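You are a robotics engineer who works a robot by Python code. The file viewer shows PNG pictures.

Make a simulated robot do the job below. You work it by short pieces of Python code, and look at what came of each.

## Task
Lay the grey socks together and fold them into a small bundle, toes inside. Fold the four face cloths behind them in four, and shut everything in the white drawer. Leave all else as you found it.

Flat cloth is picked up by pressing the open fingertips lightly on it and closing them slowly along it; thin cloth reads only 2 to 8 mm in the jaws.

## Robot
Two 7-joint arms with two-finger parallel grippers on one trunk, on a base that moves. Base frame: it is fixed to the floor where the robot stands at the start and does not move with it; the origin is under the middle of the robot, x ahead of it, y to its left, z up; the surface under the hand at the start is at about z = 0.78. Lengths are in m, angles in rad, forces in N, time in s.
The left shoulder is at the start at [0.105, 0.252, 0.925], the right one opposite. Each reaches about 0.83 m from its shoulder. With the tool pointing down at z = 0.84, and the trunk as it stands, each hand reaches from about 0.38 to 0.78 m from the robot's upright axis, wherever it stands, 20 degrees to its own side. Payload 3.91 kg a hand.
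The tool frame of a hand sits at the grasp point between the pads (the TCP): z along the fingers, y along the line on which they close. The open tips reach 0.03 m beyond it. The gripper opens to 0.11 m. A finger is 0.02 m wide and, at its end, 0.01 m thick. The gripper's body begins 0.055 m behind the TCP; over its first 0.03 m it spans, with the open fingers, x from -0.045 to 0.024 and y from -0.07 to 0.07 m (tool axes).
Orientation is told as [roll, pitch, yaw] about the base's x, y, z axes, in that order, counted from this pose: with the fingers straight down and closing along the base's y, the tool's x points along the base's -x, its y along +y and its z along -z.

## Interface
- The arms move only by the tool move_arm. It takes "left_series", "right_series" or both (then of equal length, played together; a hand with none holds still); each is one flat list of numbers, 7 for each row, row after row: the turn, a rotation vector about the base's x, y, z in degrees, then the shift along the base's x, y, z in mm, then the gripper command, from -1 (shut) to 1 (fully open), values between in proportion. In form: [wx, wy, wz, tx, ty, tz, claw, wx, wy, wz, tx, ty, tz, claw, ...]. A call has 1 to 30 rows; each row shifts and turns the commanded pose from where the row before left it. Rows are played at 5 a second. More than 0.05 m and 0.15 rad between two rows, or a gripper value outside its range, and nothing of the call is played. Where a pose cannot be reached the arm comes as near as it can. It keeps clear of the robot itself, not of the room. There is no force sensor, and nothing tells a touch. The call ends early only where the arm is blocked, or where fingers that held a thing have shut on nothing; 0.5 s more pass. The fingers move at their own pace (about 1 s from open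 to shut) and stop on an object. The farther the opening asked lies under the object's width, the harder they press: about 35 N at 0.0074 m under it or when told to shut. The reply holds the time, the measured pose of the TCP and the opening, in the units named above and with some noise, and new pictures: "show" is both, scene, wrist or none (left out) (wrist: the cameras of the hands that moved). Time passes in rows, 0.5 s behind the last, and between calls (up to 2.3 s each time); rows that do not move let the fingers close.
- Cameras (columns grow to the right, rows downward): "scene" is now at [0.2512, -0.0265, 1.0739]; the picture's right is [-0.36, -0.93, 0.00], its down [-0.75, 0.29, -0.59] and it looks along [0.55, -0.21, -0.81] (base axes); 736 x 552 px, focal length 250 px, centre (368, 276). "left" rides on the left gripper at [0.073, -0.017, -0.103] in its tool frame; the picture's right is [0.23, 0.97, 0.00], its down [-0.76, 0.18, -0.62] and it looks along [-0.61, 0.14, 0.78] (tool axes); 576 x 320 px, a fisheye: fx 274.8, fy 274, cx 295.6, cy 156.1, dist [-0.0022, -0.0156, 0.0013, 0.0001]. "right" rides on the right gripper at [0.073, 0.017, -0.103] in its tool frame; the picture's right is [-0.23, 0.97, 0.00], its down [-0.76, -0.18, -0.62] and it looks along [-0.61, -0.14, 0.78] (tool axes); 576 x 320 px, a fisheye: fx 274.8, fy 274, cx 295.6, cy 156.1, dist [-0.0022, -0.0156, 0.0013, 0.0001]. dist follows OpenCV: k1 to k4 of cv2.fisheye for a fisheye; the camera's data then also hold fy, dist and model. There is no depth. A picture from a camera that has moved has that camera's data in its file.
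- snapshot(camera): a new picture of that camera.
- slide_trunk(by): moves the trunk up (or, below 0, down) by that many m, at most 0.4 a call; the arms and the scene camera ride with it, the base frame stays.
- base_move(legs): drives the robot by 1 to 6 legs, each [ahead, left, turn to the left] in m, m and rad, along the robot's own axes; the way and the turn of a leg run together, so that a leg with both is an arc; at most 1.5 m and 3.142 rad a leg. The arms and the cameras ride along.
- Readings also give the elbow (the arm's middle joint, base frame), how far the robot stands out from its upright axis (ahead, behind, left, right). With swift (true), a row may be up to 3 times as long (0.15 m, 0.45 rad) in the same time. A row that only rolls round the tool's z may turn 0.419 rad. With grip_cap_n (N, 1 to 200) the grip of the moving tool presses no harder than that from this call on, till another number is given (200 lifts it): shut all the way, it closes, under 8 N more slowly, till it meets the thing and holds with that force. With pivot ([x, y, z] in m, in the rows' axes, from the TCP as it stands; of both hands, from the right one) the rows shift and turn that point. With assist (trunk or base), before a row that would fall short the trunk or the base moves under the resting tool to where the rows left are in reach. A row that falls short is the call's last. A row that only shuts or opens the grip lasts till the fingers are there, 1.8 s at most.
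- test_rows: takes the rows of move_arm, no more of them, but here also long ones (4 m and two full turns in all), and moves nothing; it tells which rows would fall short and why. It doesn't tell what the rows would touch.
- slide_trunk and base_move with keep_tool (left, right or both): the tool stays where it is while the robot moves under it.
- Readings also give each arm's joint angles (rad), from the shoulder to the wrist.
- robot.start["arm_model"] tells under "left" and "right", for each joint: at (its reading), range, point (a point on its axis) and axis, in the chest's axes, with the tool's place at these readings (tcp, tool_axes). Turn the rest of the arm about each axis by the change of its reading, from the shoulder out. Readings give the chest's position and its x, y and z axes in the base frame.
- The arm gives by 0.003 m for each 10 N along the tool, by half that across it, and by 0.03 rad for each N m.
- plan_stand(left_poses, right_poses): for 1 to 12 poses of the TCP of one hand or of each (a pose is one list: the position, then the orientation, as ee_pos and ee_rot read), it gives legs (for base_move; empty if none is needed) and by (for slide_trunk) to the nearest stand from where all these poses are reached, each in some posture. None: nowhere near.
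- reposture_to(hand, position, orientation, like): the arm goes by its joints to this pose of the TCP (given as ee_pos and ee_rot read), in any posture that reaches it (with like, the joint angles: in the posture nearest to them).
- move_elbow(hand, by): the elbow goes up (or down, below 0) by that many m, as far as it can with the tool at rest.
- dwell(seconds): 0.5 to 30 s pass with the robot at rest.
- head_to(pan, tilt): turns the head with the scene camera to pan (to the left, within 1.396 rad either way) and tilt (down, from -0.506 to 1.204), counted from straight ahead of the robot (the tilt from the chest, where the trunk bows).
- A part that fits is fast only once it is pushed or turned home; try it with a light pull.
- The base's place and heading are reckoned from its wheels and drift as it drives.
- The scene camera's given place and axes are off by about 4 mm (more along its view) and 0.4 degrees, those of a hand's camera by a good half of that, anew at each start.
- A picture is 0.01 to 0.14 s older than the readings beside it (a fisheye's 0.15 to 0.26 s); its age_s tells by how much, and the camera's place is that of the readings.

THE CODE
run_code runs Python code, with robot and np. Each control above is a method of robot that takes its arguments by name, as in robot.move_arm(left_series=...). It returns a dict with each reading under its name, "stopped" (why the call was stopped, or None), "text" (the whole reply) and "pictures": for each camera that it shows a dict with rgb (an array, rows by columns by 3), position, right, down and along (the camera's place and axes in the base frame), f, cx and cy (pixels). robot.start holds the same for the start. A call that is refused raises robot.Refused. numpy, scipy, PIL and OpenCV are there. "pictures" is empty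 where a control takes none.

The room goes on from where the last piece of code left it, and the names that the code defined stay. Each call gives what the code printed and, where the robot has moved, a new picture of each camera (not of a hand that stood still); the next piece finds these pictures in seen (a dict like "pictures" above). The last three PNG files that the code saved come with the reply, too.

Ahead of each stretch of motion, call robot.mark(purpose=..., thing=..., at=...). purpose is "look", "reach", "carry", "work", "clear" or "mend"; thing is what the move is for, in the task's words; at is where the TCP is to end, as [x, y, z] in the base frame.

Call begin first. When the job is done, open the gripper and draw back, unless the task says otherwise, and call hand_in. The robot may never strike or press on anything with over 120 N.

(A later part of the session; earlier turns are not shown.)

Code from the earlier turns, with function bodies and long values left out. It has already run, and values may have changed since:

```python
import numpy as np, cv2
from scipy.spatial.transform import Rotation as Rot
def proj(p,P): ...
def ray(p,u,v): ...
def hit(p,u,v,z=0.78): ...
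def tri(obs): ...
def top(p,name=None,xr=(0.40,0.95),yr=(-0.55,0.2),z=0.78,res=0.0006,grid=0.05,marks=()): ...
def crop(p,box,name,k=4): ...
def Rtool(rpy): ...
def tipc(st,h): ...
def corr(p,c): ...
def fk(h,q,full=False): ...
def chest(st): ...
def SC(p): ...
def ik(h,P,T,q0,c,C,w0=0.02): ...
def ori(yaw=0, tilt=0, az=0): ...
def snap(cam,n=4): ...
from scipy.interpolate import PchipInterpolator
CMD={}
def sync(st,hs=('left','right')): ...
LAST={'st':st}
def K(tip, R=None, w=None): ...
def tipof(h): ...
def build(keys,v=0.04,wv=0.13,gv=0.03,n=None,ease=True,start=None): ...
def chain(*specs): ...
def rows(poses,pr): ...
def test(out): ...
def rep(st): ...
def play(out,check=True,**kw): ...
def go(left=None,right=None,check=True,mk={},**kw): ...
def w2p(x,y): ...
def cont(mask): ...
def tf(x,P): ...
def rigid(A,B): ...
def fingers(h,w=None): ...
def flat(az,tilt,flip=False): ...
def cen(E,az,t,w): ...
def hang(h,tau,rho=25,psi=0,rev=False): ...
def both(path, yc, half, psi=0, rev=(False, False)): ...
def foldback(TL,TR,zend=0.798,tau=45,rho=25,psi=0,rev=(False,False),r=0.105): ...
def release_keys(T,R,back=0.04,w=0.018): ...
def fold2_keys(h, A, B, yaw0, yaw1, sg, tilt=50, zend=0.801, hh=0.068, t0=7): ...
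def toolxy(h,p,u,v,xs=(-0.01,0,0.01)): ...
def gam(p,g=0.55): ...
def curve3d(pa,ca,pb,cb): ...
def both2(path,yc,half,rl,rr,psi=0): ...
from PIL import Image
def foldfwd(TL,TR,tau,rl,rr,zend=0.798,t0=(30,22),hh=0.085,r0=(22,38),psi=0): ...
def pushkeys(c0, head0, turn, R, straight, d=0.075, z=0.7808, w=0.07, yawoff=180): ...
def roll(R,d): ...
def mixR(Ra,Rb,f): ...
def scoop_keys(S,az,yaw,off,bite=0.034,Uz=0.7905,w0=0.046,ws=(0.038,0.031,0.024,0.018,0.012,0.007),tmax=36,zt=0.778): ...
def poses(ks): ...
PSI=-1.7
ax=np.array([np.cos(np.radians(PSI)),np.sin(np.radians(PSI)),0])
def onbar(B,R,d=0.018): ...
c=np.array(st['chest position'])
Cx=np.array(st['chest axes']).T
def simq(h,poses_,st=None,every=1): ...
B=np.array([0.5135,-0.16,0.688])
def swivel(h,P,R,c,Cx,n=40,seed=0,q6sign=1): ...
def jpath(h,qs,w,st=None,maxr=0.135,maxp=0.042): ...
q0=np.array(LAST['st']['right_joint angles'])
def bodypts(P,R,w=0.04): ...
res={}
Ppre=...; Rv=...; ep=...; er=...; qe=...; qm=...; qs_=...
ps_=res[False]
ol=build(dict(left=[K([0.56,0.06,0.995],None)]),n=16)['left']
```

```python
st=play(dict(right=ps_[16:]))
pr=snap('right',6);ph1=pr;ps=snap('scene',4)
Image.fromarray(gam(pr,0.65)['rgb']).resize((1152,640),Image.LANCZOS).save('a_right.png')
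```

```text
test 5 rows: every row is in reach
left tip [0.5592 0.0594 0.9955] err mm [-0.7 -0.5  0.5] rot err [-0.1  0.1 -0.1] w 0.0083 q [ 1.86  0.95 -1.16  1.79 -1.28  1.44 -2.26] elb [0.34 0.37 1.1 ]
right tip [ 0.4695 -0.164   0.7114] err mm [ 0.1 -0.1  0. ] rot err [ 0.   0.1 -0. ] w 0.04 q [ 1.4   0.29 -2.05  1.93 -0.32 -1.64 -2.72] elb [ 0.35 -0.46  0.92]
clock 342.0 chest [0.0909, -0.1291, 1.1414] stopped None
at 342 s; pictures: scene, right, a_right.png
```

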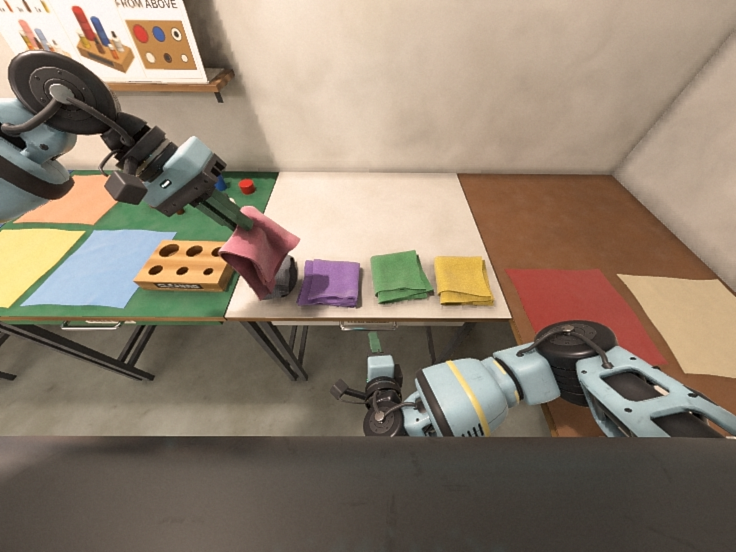

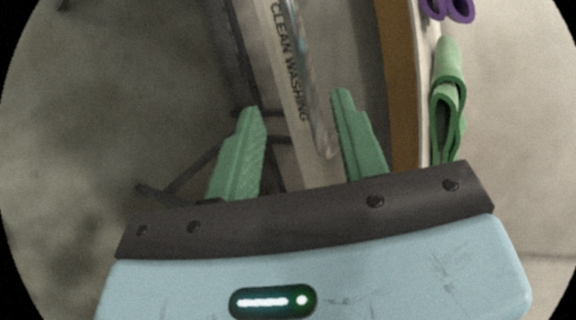

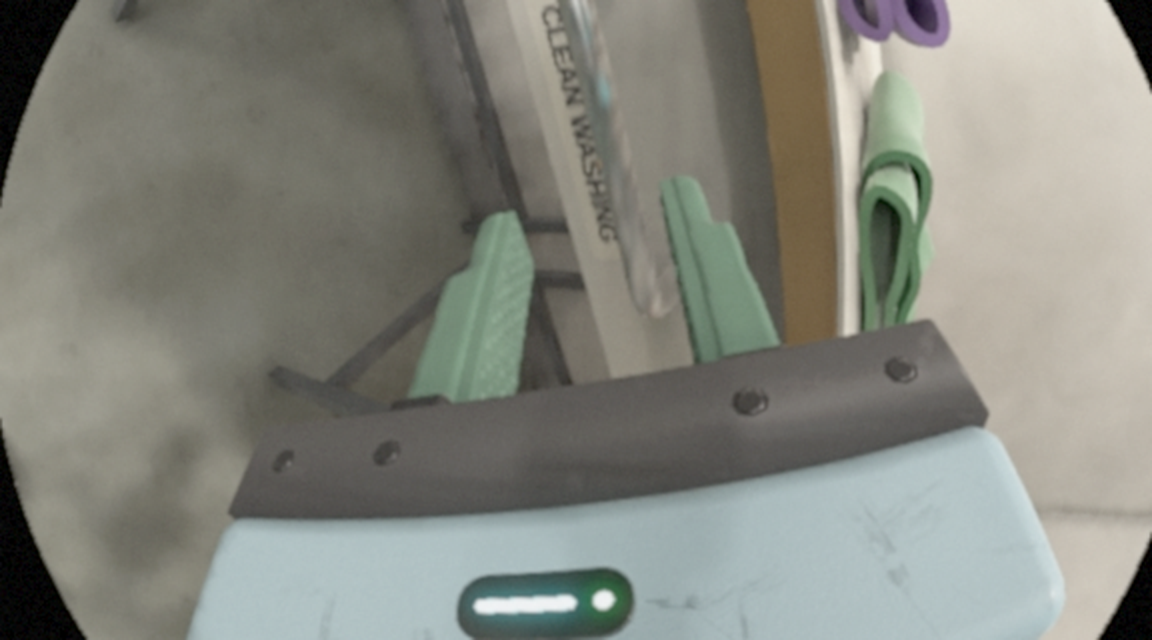

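```python
crop(gam(pr,0.6),(240,0,440,190),'a_c.png',5)
crop(gam(ps,0.6),(325,305,415,360),'a_d.png',11)
print('bar');curve3d(pr,[(289,5),(301,45),(311,90),(319,125)],ps,[(335,329),(368,329.2),(400,329.3)])
print('table top edge');curve3d(pr,[(406,10),(415,70),(418,130)],ps,[(320,316.7),(368,316.8),(420,317)])
print('table low edge');curve3d(pr,[(376,10),(386,80),(392,160)],ps,[(320,320),(368,320.2),(420,320.4)])
print('front low edge');curve3d(pr,[(256,10),(275,80),(300,170)],ps,[(300,324.6),(368,324.8),(440,325)])
P,R,w=CMD['right']
for y in (-0.14,-0.16,-0.18): print(proj(pr,np.array([0.5135,y,0.688])))
```

```text
bar
[289.   5.] [ 0.5087 -0.108   0.7009] [352. 329.] 1.4
[301.  45.] [ 0.5067 -0.1344  0.7032] [362. 329.] 0.4
[311.  90.] [ 0.5057 -0.1656  0.703 ] [375. 329.] 0.0
[319. 125.] [ 0.5052 -0.1931  0.7028] [386. 329.] 0.9
table top edge
[406.  10.] [ 0.5066 -0.1187  0.7709] [355. 317.] 1.0
[415.  70.] [ 0.5048 -0.1528  0.7723] [370. 317.] 0.1
[418. 130.] [ 0.503  -0.1901  0.7728] [386. 317.] 0.9
table low edge
[376.  10.] [ 0.5063 -0.1178  0.7546] [355. 320.] 0.5
[386.  80.] [ 0.5043 -0.1579  0.755 ] [372. 320.] 1.8
[392. 160.] [ 0.5031 -0.216   0.7547] [397. 320.] 0.5
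front low edge
[256.  10.] [ 0.547  -0.1052  0.6463] [352. 325.] 1.5
[275.  80.] [ 0.5452 -0.1712  0.6457] [375. 325.] 0.0
[300. 170.] [ 0.5399 -0.2684  0.6484] [410. 325.] 1.9
[288.32696843  52.77754006]
[295.41224174  79.13190872]
[301.97603081 104.02015769]
at 342 s; pictures: a_c.png, a_d.png
```

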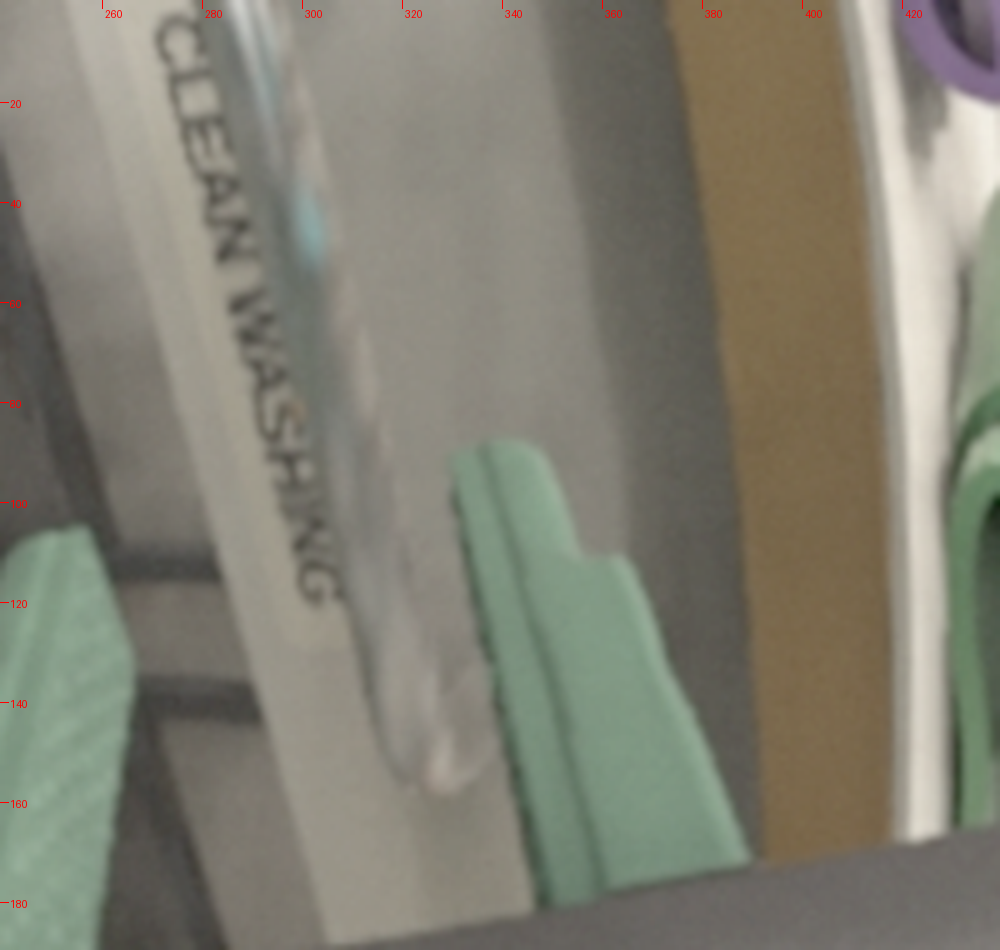

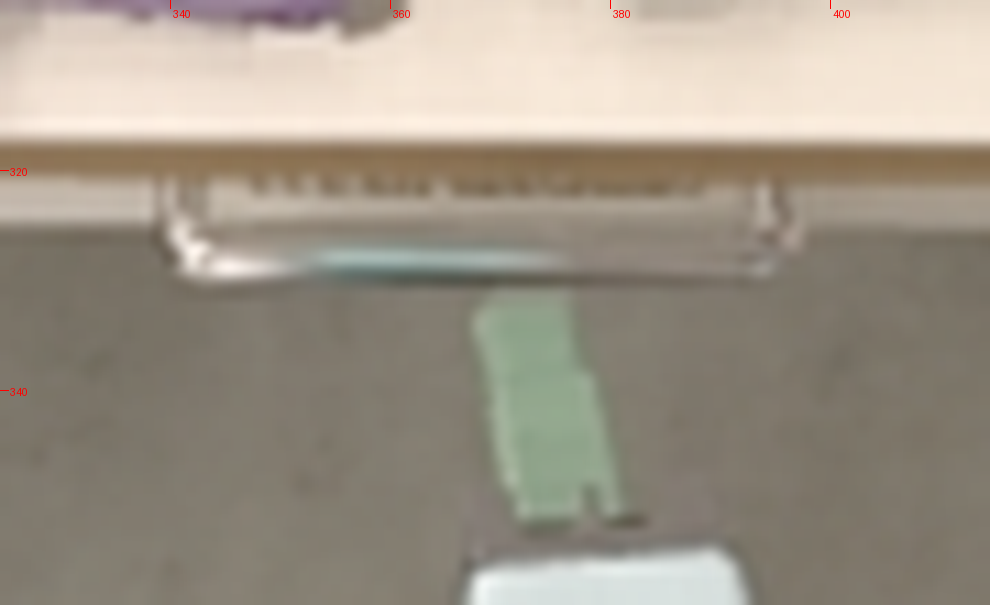

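```python
B=np.array([0.507,-0.158,0.703]);Rv=CMD['right'][1].copy()
play(chain((dict(right=[K(onbar(B,Rv,0.02),Rv,0.032)]),dict(n=4)),(dict(right=[K(None,None,0.0)]),dict(n=1,ease=False))))
pr=snap('right',2);crop(gam(pr,0.6),(200,0,440,200),'a_c.png',4)
```

```text
test 5 rows: every row is in reach
left tip [0.5593 0.0595 0.9954] err mm [-0.7 -0.4  0.4] rot err [-0.1  0.1  0. ] w 0.0083 q [ 1.86  0.95 -1.16  1.79 -1.28  1.44 -2.26] elb [0.34 0.37 1.1 ]
right tip [ 0.5244 -0.1559  0.6925] err mm [-0.2  0.5 -1.1] rot err [-0.   0.2  0.1] w 0.0118 q [ 1.42  0.26 -2.01  1.75 -0.27 -1.46 -2.71] elb [ 0.36 -0.45  0.93]
clock 343.9 chest [0.091, -0.1292, 1.1413] stopped None
at 344 s; pictures: scene, right, a_c.png
```

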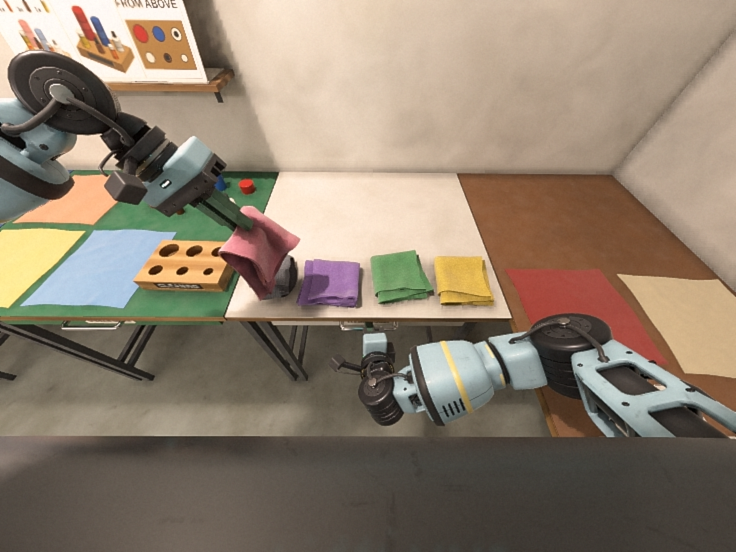

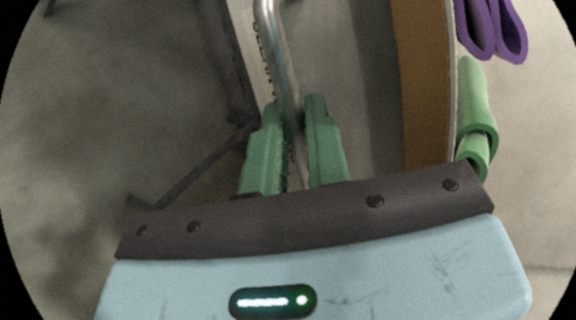

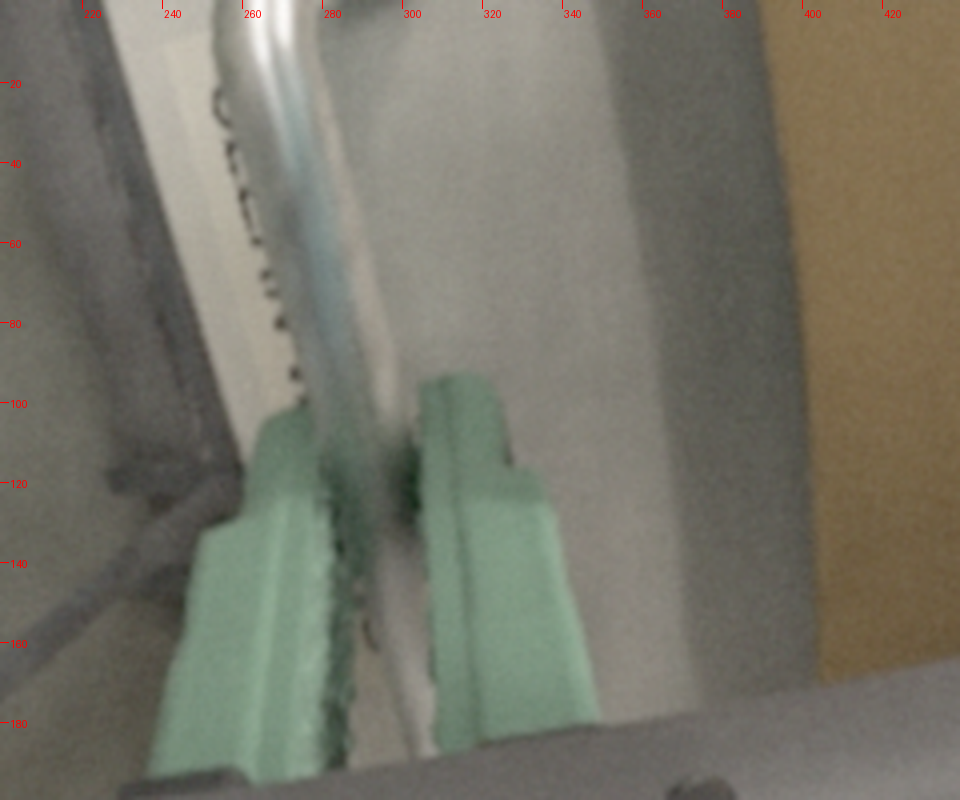

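```python
robot.mark(purpose='work',thing='white drawer',at=[0.25,-0.15,0.715])
B=np.array([0.507,-0.158,0.7022])
def pullkeys(L):
    ks=[]
    for s,tau in L:
        R=hang('right',tau,6,PSI);ks.append(K(onbar(B-s*ax,R,0.02),R))
    return ks
go(right=pullkeys([(0.02,62),(0.06,56)]),v=[0.008,0.016])
```

```text
test 7 rows: every row is in reach
left tip [0.5596 0.0595 0.9951] err mm [-0.3 -0.4  0.1] rot err [-0.1  0.2 -0.1] w 0.0083 q [ 1.86  0.95 -1.16  1.79 -1.28  1.44 -2.26] elb [0.34 0.37 1.1 ]
right tip [ 0.4669 -0.1545  0.6915] err mm [3.1 0.2 0.2] rot err [-0.2 -0.5  0. ] w 0.0118 q [ 1.39  0.27 -2.03  1.89 -0.23 -1.58 -2.72] elb [ 0.35 -0.45  0.92]
clock 345.8 chest [0.0912, -0.1291, 1.1421] stopped None
at 346 s; pictures: scene, right
```

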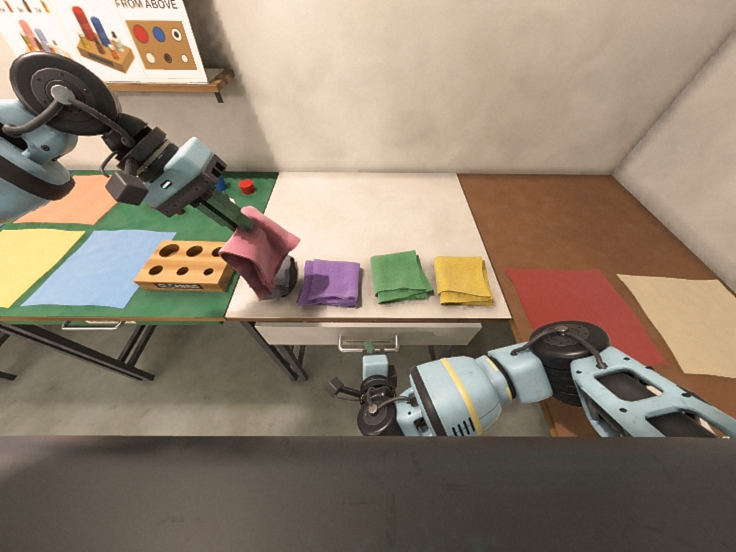

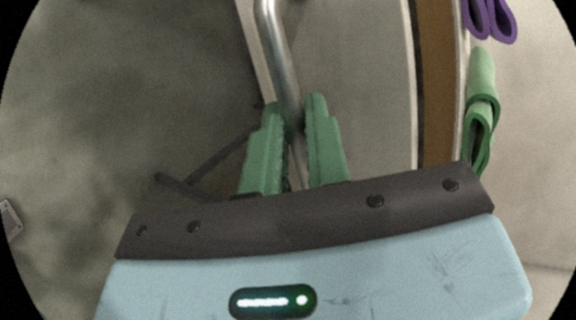

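```python
go(right=pullkeys([(0.11,43),(0.16,30),(0.21,19),(0.262,12)]),v=0.02)
ps=snap('scene',6)
crop(gam(ps,0.7),(220,290,540,440),'a_c.png',4)
```

```text
test 12 rows: every row is in reach
left tip [0.5593 0.0593 0.9955] err mm [-0.7 -0.6  0.5] rot err [-0.1  0.1  0. ] w 0.0083 q [ 1.86  0.95 -1.16  1.79 -1.28  1.44 -2.26] elb [0.34 0.37 1.1 ]
right tip [ 0.2524 -0.1495  0.6864] err mm [ 2.6 -1.   3.6] rot err [-0.5 -1.1  0.2] w 0.0118 q [ 1.34  0.25 -1.98  2.25  0.44 -1.65 -2.62] elb [ 0.34 -0.44  0.91]
clock 348.5 chest [0.0908, -0.1293, 1.1418] stopped None
at 348 s; pictures: scene, right, a_c.png
```

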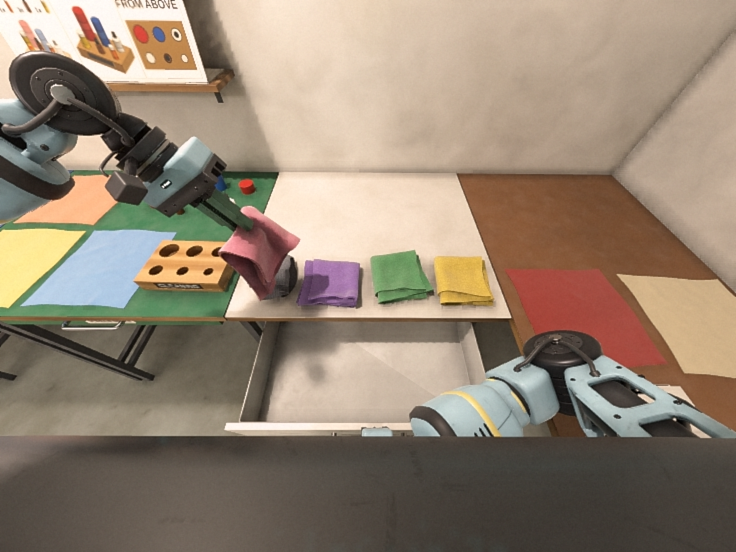

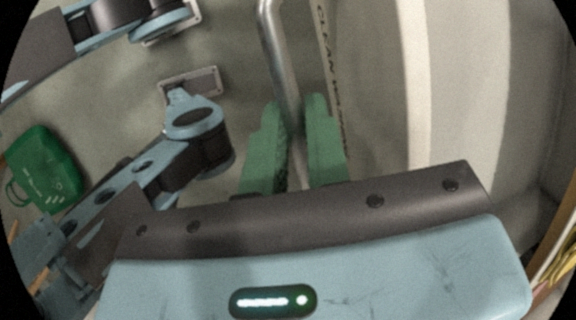

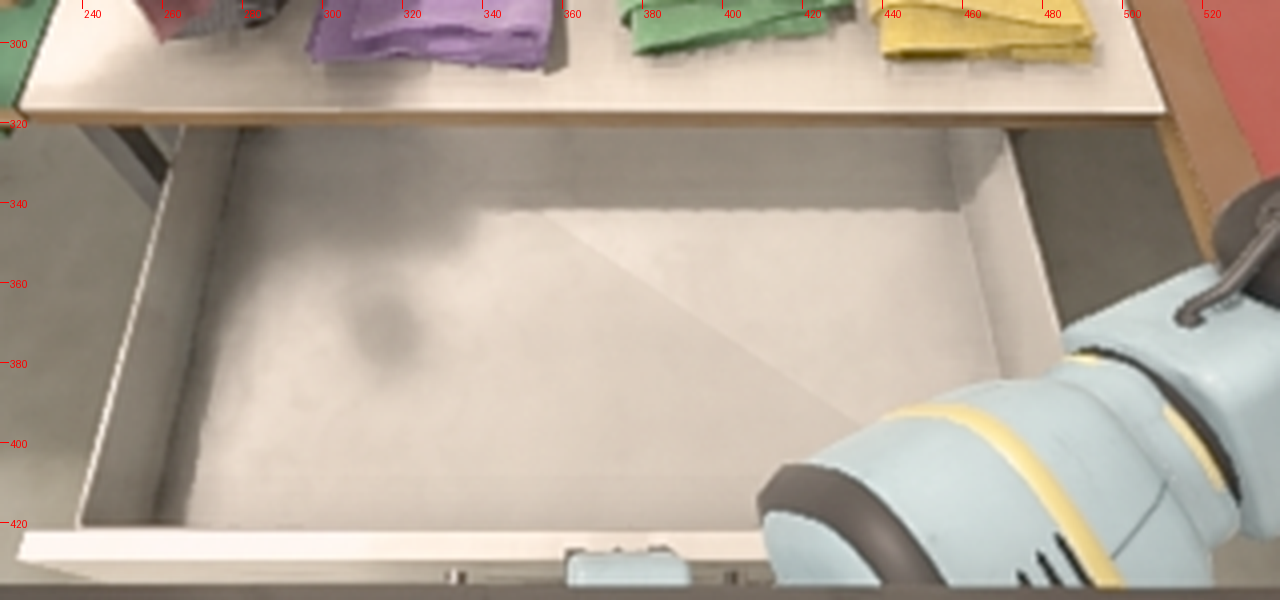

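```python
pd1=ps
for zt in (0.73,0.74,0.75):
    L=hit(ps,251,380,zt);Rr_=hit(ps,483,368,zt);print('wall tops at',zt,L.round(3),Rr_.round(3),'front',hit(ps,300,422,zt).round(3),hit(ps,300,429.5,zt).round(3),hit(ps,224,429,zt).round(3))
for zf in (0.65,0.655,0.66,0.67):
    print('floor at',zf,hit(ps,268,372,zf).round(3),hit(ps,464,360,zf).round(3),'shadow',hit(ps,400,342,zf).round(3))
print('front top edge');curve3d(snap('right',3),[(405,10),(410,90),(413,160)],ps,[(260,429.3),(320,429.5),(355,429.6),(410,429.8)])
top(gam(ps,0.8),'a_scene.png',xr=(0.25,0.6),yr=(-0.48,0.18),z=0.657,res=0.0006)
```

```text
wall tops at 0.73 [0.385 0.104 0.73 ] [ 0.395 -0.398  0.73 ] front [ 0.304 -0.011  0.73 ] [ 0.291 -0.012  0.73 ] [0.297 0.133 0.73 ]
wall tops at 0.74 [0.382 0.099 0.74 ] [ 0.392 -0.393  0.74 ] front [ 0.303 -0.013  0.74 ] [ 0.29  -0.015  0.74 ] [0.296 0.128 0.74 ]
wall tops at 0.75 [0.38  0.095 0.75 ] [ 0.389 -0.388  0.75 ] front [ 0.301 -0.015  0.75 ] [ 0.289 -0.017  0.75 ] [0.294 0.123 0.75 ]
floor at 0.65 [0.424 0.101 0.65 ] [ 0.439 -0.392  0.65 ] shadow [ 0.491 -0.234  0.65 ]
floor at 0.655 [0.423 0.099 0.655] [ 0.437 -0.39   0.655] shadow [ 0.489 -0.233  0.655]
floor at 0.66 [0.421 0.097 0.66 ] [ 0.436 -0.388  0.66 ] shadow [ 0.487 -0.233  0.66 ]
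floor at 0.67 [0.418 0.093 0.67 ] [ 0.432 -0.384  0.67 ] shadow [ 0.483 -0.231  0.67 ]
front top edge
[405.  10.] [ 0.2864 -0.0983  0.7532] [344. 430.] 0.0
[410.  90.] [ 0.2857 -0.1251  0.7517] [359. 430.] 0.0
[413. 160.] [ 0.2847 -0.1529  0.7531] [374. 430.] 0.3
at 348 s; pictures: a_scene.png
```

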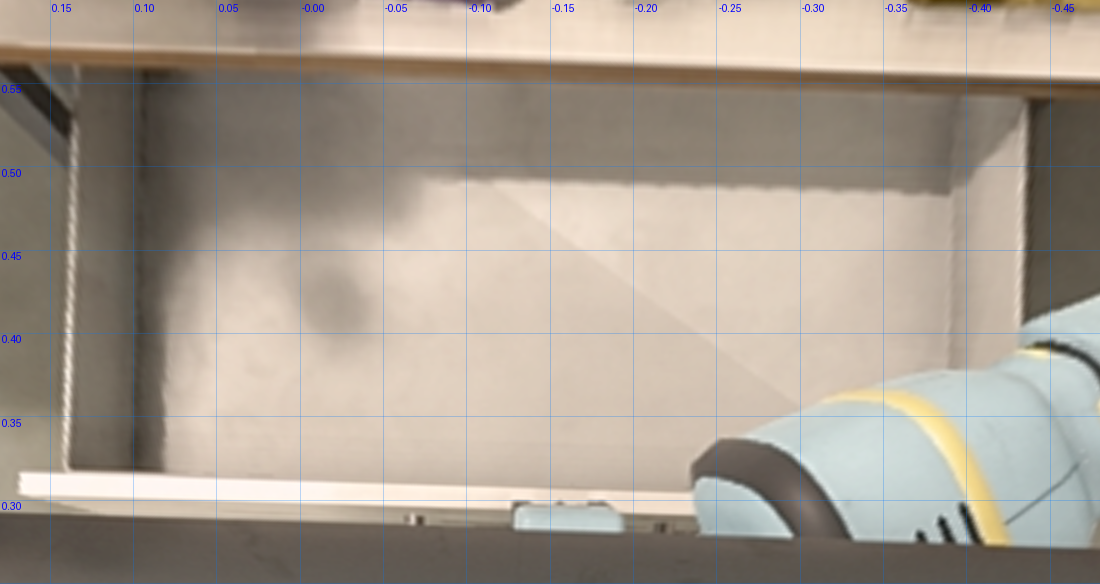

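```python
ZF=0.656
T0=tipof('right');Rr0=CMD['right'][1]
k1=dict(right=[K(None,None,0.032)])
kr=[K(T0-0.05*Rr0[:,2],Rr0,0.032),K([0.27,-0.19,0.795],ori(-100,10,20),0.032),K([0.39,-0.34,0.83],ori(-125,8,30),0.032),K([0.47,-0.50,0.86],ori(-150,5,30),0.032),K([0.47,-0.57,0.87],ori(-160,5,30),0.032)]
kl=[K(None),K([0.555,0.05,0.99]),K([0.52,-0.02,0.97],ori(-1,33,-91)),K([0.45,-0.16,0.93],ori(-2,36,-92)),K([0.415,-0.29,0.885],ori(-2,38,-92))]
o=chain((k1,dict(n=1,ease=False)),(dict(right=kr,left=kl),dict(v=[0.025,0.035,0.042,0.042,0.04])))
if test(o):
    simq('right',o['right'],every=3)
```

```text
test 19 rows: right hand would fall short: row 6, 7, 8, 9, 10, 11, 12 (row 6: joint 4 at its end (1 is at the shoulder); short by 0.011 m and 0.017 rad; another posture of the arm reaches the last pose; with assist the robot looks for a place from which the rows are in reach)
at 348 s; pictures: scene
```

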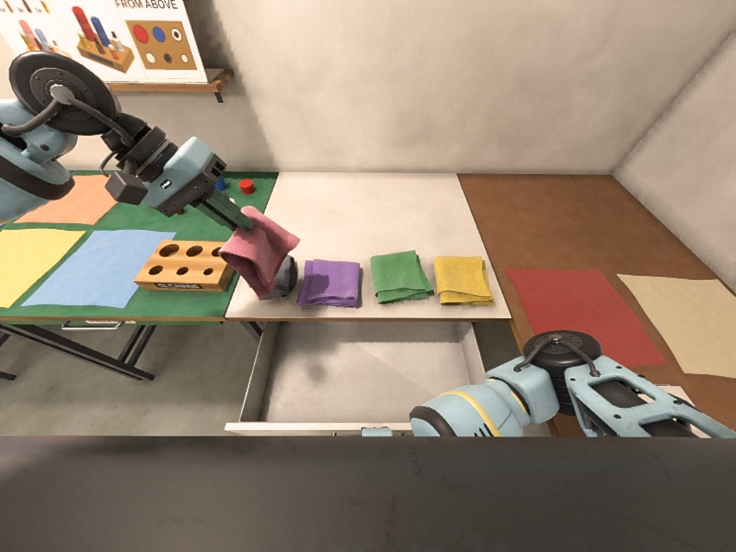

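```python
kr=[K(T0-0.045*Rr0[:,2],Rr0,0.032),K([0.255,-0.148,0.772],ori(-95,4,20),0.032),K([0.35,-0.19,0.795],ori(-112,2,30),0.032),K([0.44,-0.35,0.83],ori(-135,2,30),0.032),K([0.47,-0.57,0.87],ori(-160,3,30),0.032)]
kl=[K(None),K(None),K([0.55,0.04,0.99],ori(-1,32,-91)),K([0.49,-0.06,0.96],ori(-2,35,-92)),K([0.415,-0.28,0.885],ori(-2,38,-92))]
o=chain((k1,dict(n=1,ease=False)),(dict(right=kr,left=kl),dict(v=[0.025,0.03,0.042,0.042,0.04])))
if test(o):
    simq('right',o['right'],every=3)
    print(min(np.linalg.norm(a[0]-b[0]) for a,b in zip(o['left'],o['right'])))
```

```text
test 19 rows: every row is in reach
1 [ 0.249 -0.148  0.683] [ 1.33  0.26 -1.98  2.24  0.44 -1.63 -2.62] elb [ 0.34 -0.45  0.91] wr [ 0.2  -0.17  0.9 ] 0.0 0.0
4 [ 0.243 -0.151  0.746] [ 1.37  0.23 -1.84  2.38  0.65 -1.8  -2.57] elb [ 0.35 -0.44  0.92] wr [ 0.21 -0.17  0.96] 0.0 0.0
7 [ 0.329 -0.176  0.79 ] [ 1.45  0.36 -1.51  2.28  1.   -1.8  -2.6 ] elb [ 0.36 -0.48  0.95] wr [ 0.32 -0.18  1.01] 0.0 0.0
10 [ 0.407 -0.266  0.814] [ 1.49  0.65 -1.32  2.23  1.14 -1.73 -2.67] elb [ 0.34 -0.57  0.99] wr [ 0.4  -0.27  1.03] 0.0 0.0
13 [ 0.446 -0.378  0.835] [ 1.5   0.96 -1.19  2.19  1.26 -1.65 -2.75] elb [ 0.28 -0.65  1.03] wr [ 0.44 -0.38  1.06] 0.0 0.0
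16 [ 0.464 -0.483  0.855] [ 1.5   1.21 -1.11  2.08  1.37 -1.57 -2.87] elb [ 0.22 -0.69  1.07] wr [ 0.46 -0.49  1.07] 0.0 0.0
19 [ 0.47 -0.57  0.87] [ 1.49  1.36 -1.08  1.94  1.45 -1.52 -2.97] elb [ 0.18 -0.7   1.09] wr [ 0.46 -0.58  1.09] 0.0 0.0
0.3138718431677003
at 348 s; pictures: scene
```

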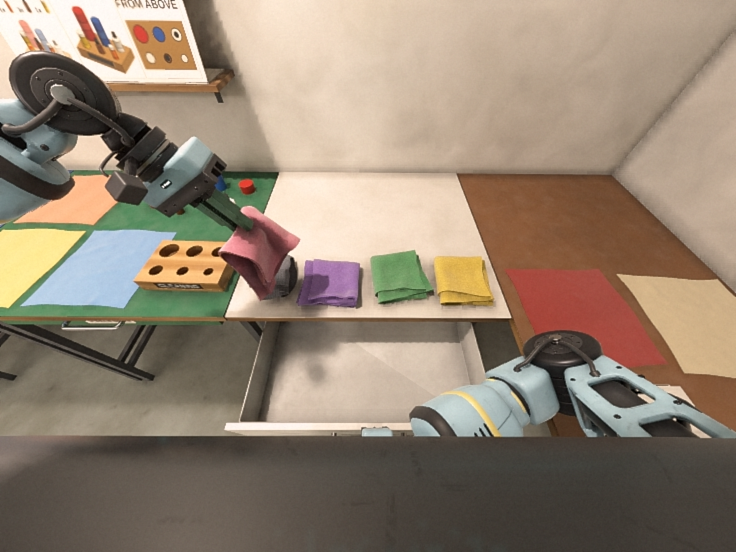

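```python
robot.mark(purpose='carry',thing='pink face cloth',at=[0.41,-0.235,0.70])
kr[2]=K([0.35,-0.19,0.795],ori(-118,2,30),0.032);kr[3]=K([0.44,-0.35,0.83],ori(-148,2,30),0.032);kr[4]=K([0.47,-0.57,0.87],ori(-180,3,30),0.032)
play(chain((k1,dict(n=1,ease=False)),(dict(right=kr,left=kl),dict(v=[0.025,0.03,0.042,0.042,0.04]))))
ps=snap('scene',3);pl=snap('left',3)
crop(gam(ps,0.7),(340,290,560,440),'a_c.png',5)
```

```text
test 20 rows: every row is in reach
left tip [ 0.4144 -0.2807  0.8859] err mm [-0.5 -0.6  0.8] rot err [-0.3  0.2  0.1] w 0.0083 q [ 1.69  0.24 -1.45  1.95 -1.95  1.06 -1.47] elb [0.43 0.16 1.02]
right tip [ 0.4703 -0.5694  0.8696] err mm [ 0.4  0.6 -0.4] rot err [-0.1  0.1  0.1] w 0.0317 q [ 1.66  1.37 -1.27  1.94  1.47 -1.48 -2.61] elb [ 0.18 -0.7   1.11]
clock 353.3 chest [0.0908, -0.1288, 1.1424] stopped None
at 356 s; pictures: scene, right, left, a_c.png
```

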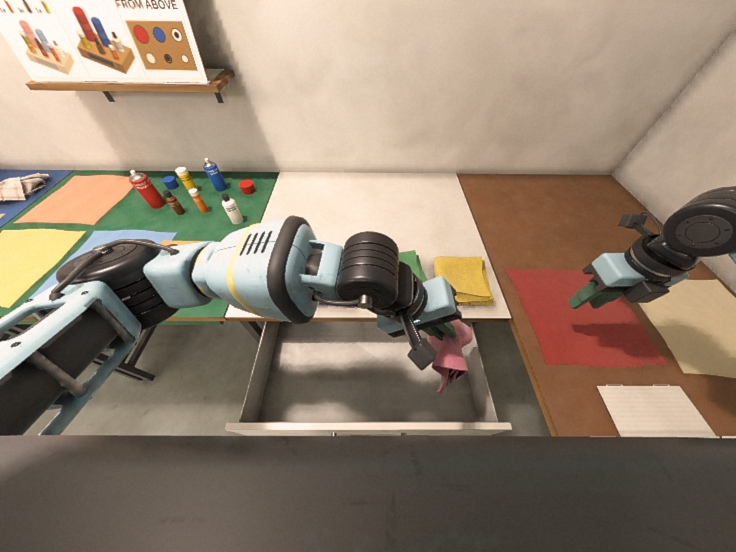

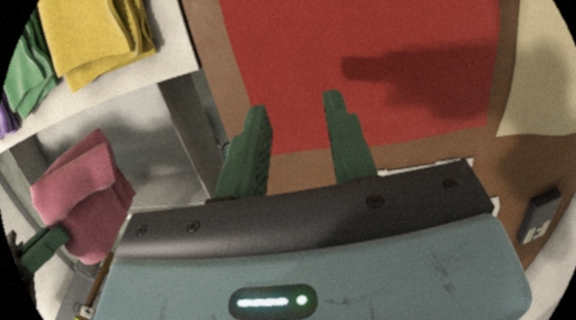

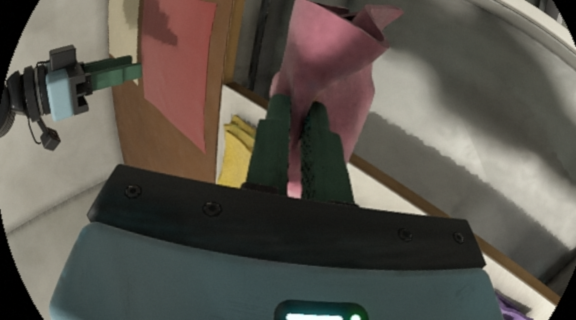

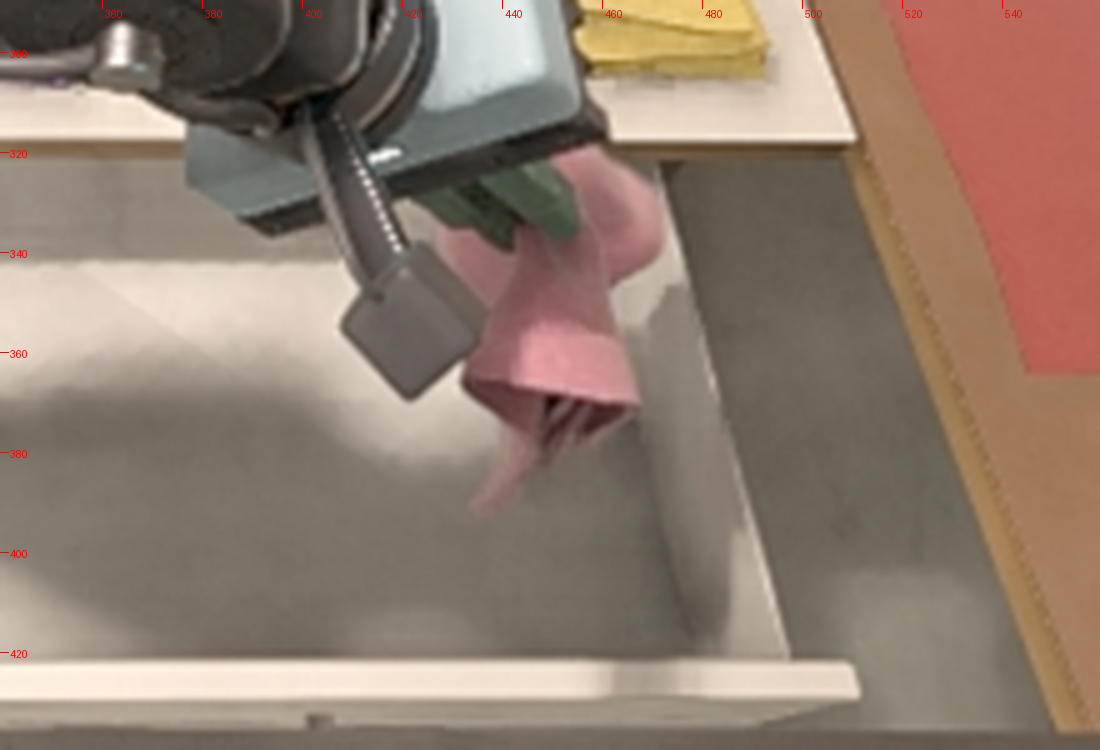

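```python
ps=snap('scene',4);pl=snap('left',4);pr=snap('right',4)
crop(gam(pl,0.6),(250,0,430,200),'a_c.png',5)
crop(gam(pr,0.6),(10,110,160,290),'a_d.png',6)
crop(gam(ps,0.7),(415,310,485,405),'a_e.png',10)
T=tipof('left')
for n,L in (('low corner',[(ps,436,393),(pl,402,10)]),('far low',[(ps,428,338),(pl,374,88)]),('spine near end',[(ps,432,365),(pl,388,47)])):
    X,e=tri(L);print(n,(X-T).round(3),e)
```

```text
low corner [-0.069 -0.004 -0.145] [array([ 0.7, -0.2]), array([1.5, 0.3])]
far low [-0.102  0.095  0.215] [array([-5.3,  2.7]), array([-657.7,  499.1])]
spine near end [-0.047  0.026 -0.033] [array([-0.3,  0.1]), array([-0.8, -0.1])]
at 356 s; pictures: a_c.png, a_d.png, a_e.png
```

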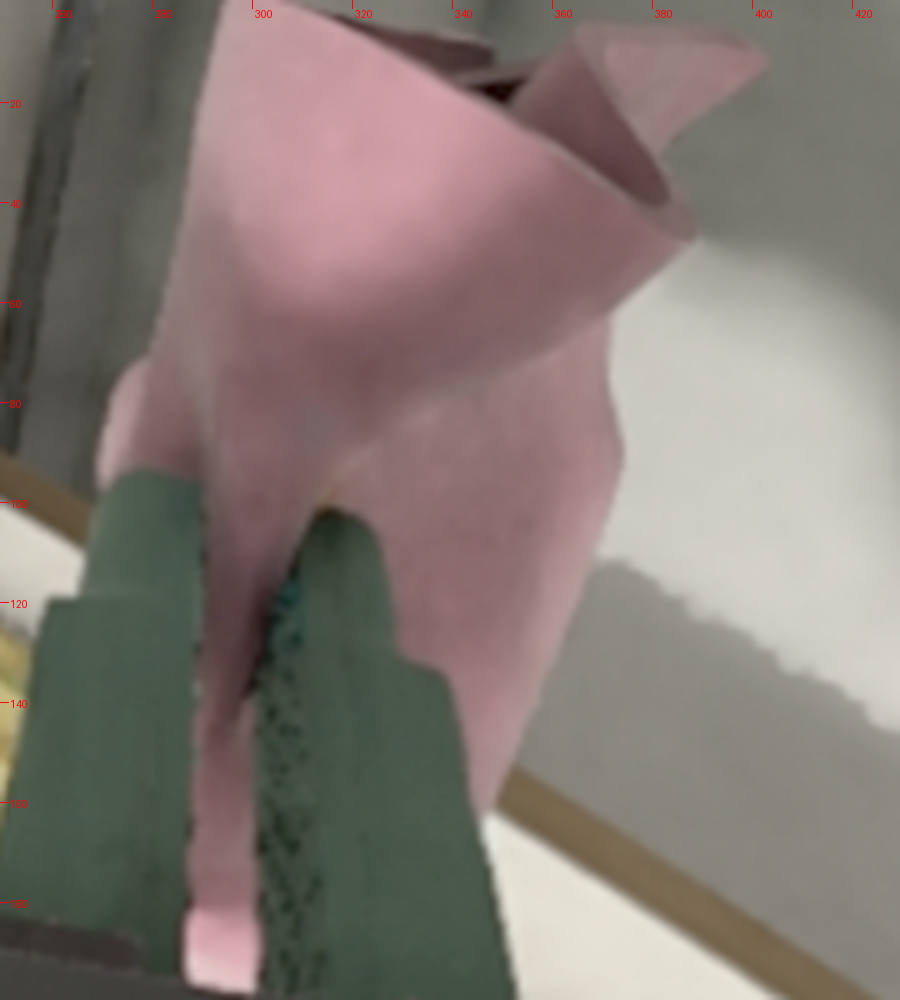

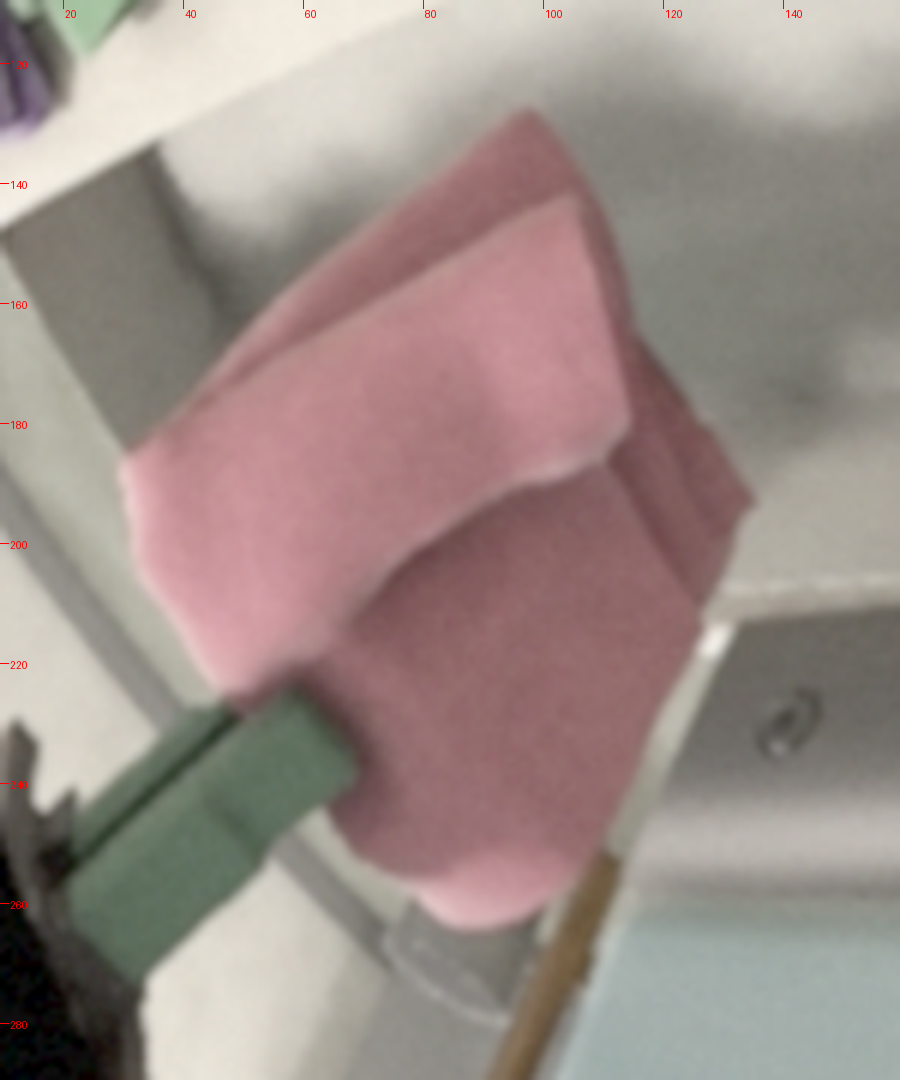

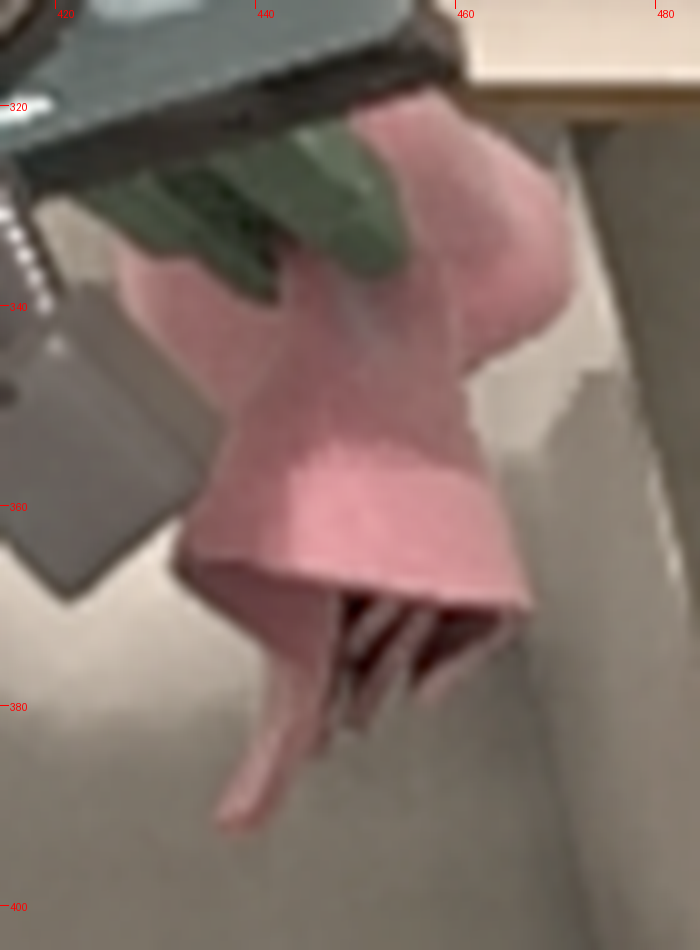

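```python
def lay_keys(x,yend,zf,yaw=-2,t0=38,t1=42,sg=1):
    # the cloth trails toward -y (sg=1); yend: tip at the end
    L=[(-0.108,0.175),(-0.108,0.146),(-0.090,0.126),(-0.058,0.099),(-0.023,0.060),(0.0,0.019)]
    return [K([x+0.03*sg*dy,yend+sg*dy,zf+dz],ori(yaw,t0+(t1-t0)*i/5,yaw-90*sg)) for i,(dy,dz) in enumerate(L)]
ks=lay_keys(0.414,-0.252,ZF)
go(left=ks,v=[0.03,0.02,0.016,0.018,0.018,0.016])
ps=snap('scene',3);pl=snap('left',3);pr=snap('right',3)
crop(gam(ps,0.7),(340,300,520,440),'a_c.png',6)
Image.fromarray(gam(pl,0.6)['rgb']).resize((1152,640),Image.LANCZOS).save('a_left.png')
```

```text
test 16 rows: every row is in reach
left tip [ 0.413  -0.2523  0.6755] err mm [-1.  -0.4  0.5] rot err [ 0.1  0.1 -0. ] w 0.0083 q [ 1.37  0.31 -1.68  1.65 -2.12  0.62 -1.76] elb [0.37 0.19 0.93]
right tip [ 0.4703 -0.5701  0.8699] err mm [ 0.4 -0.1 -0.1] rot err [-0.1  0.1  0.1] w 0.0317 q [ 1.66  1.37 -1.27  1.94  1.47 -1.48 -2.61] elb [ 0.18 -0.7   1.11]
clock 359.3 chest [0.0907, -0.1291, 1.1424] stopped None
at 359 s; pictures: scene, left, a_c.png, a_left.png
```

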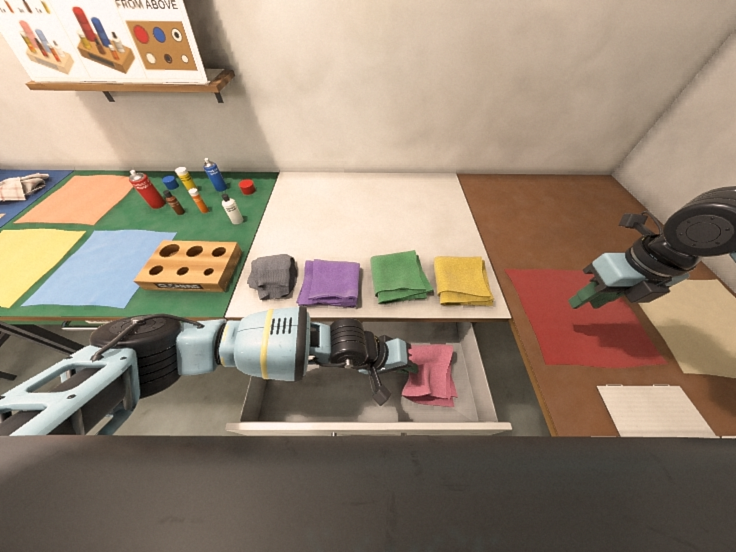

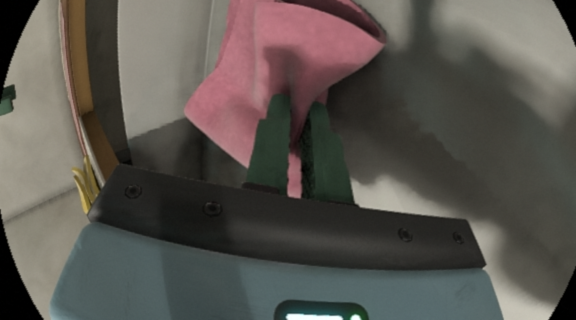

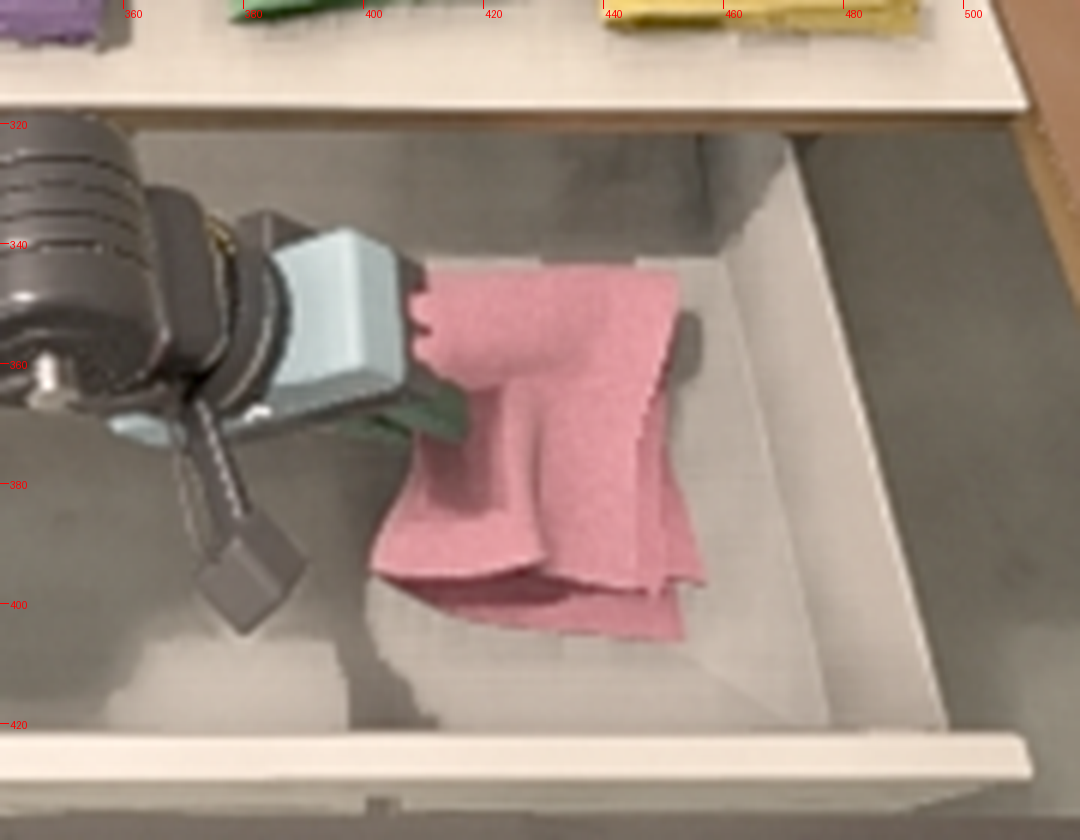

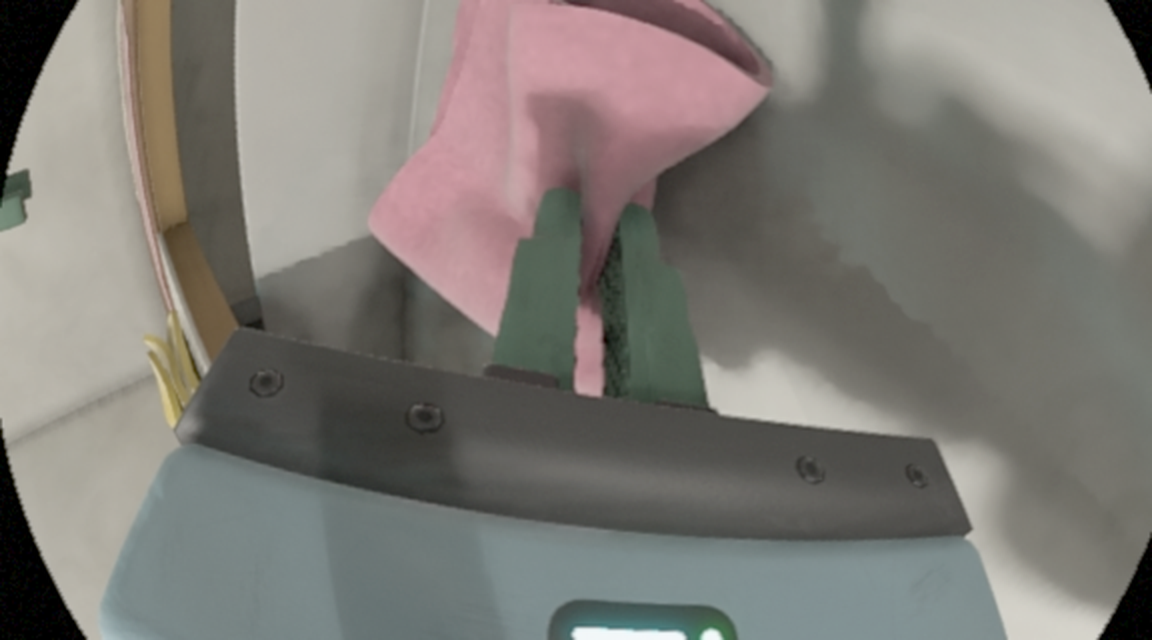

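```python
robot.mark(purpose='clear',thing='pink face cloth',at=[0.415,-0.17,0.76])
T=tipof('left');R=CMD['left'][1]
k_open=dict(left=[K(T+[0,0,0.001],R,0.03)])
k_out=dict(left=[K(T+[0,0.03,0.002],R,0.03),K(T+[0,0.058,0.016],ori(-2,38,-92),0.034),K(T+[0.005,0.08,0.08],ori(-2,28,-92),0.04),K([0.46,-0.172,0.835],ori(0,18,-90),0.046),K([0.60,-0.178,0.84],ori(2,13,-88),0.046)])
o=chain((k_open,dict(n=2,ease=False)),(k_out,dict(v=[0.016,0.018,0.033,0.038,0.04])))
play(o)
robot.mark(purpose='reach',thing='green face cloth',at=[0.60,-0.17,0.815])
ps=snap('scene',4);pl=snap('left',6)
top(gam(pl,0.7),'a_left.png',xr=(0.50,0.72),yr=(-0.32,-0.08),z=0.79,res=0.0003,grid=0.02)
top(gam(ps,0.8),'a_scene.png',xr=(0.28,0.55),yr=(-0.42,-0.1),z=0.668,res=0.0004,grid=0.02)
```

```text
test 15 rows: every row is in reach
left tip [ 0.5992 -0.1787  0.8411] err mm [-0.8 -0.6  1.1] rot err [-0.1  0.2  0. ] w 0.0464 q [ 1.86  0.17 -1.53  1.29 -1.66  1.32 -1.97] elb [0.44 0.14 1.07]
right tip [ 0.4703 -0.5702  0.8699] err mm [ 0.4 -0.1 -0.1] rot err [-0.2  0.1  0. ] w 0.0317 q [ 1.66  1.37 -1.27  1.94  1.47 -1.48 -2.61] elb [ 0.18 -0.7   1.11]
clock 368.2 chest [0.0907, -0.1291, 1.1419] stopped None
at 368 s; pictures: scene, left, a_left.png, a_scene.png
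```

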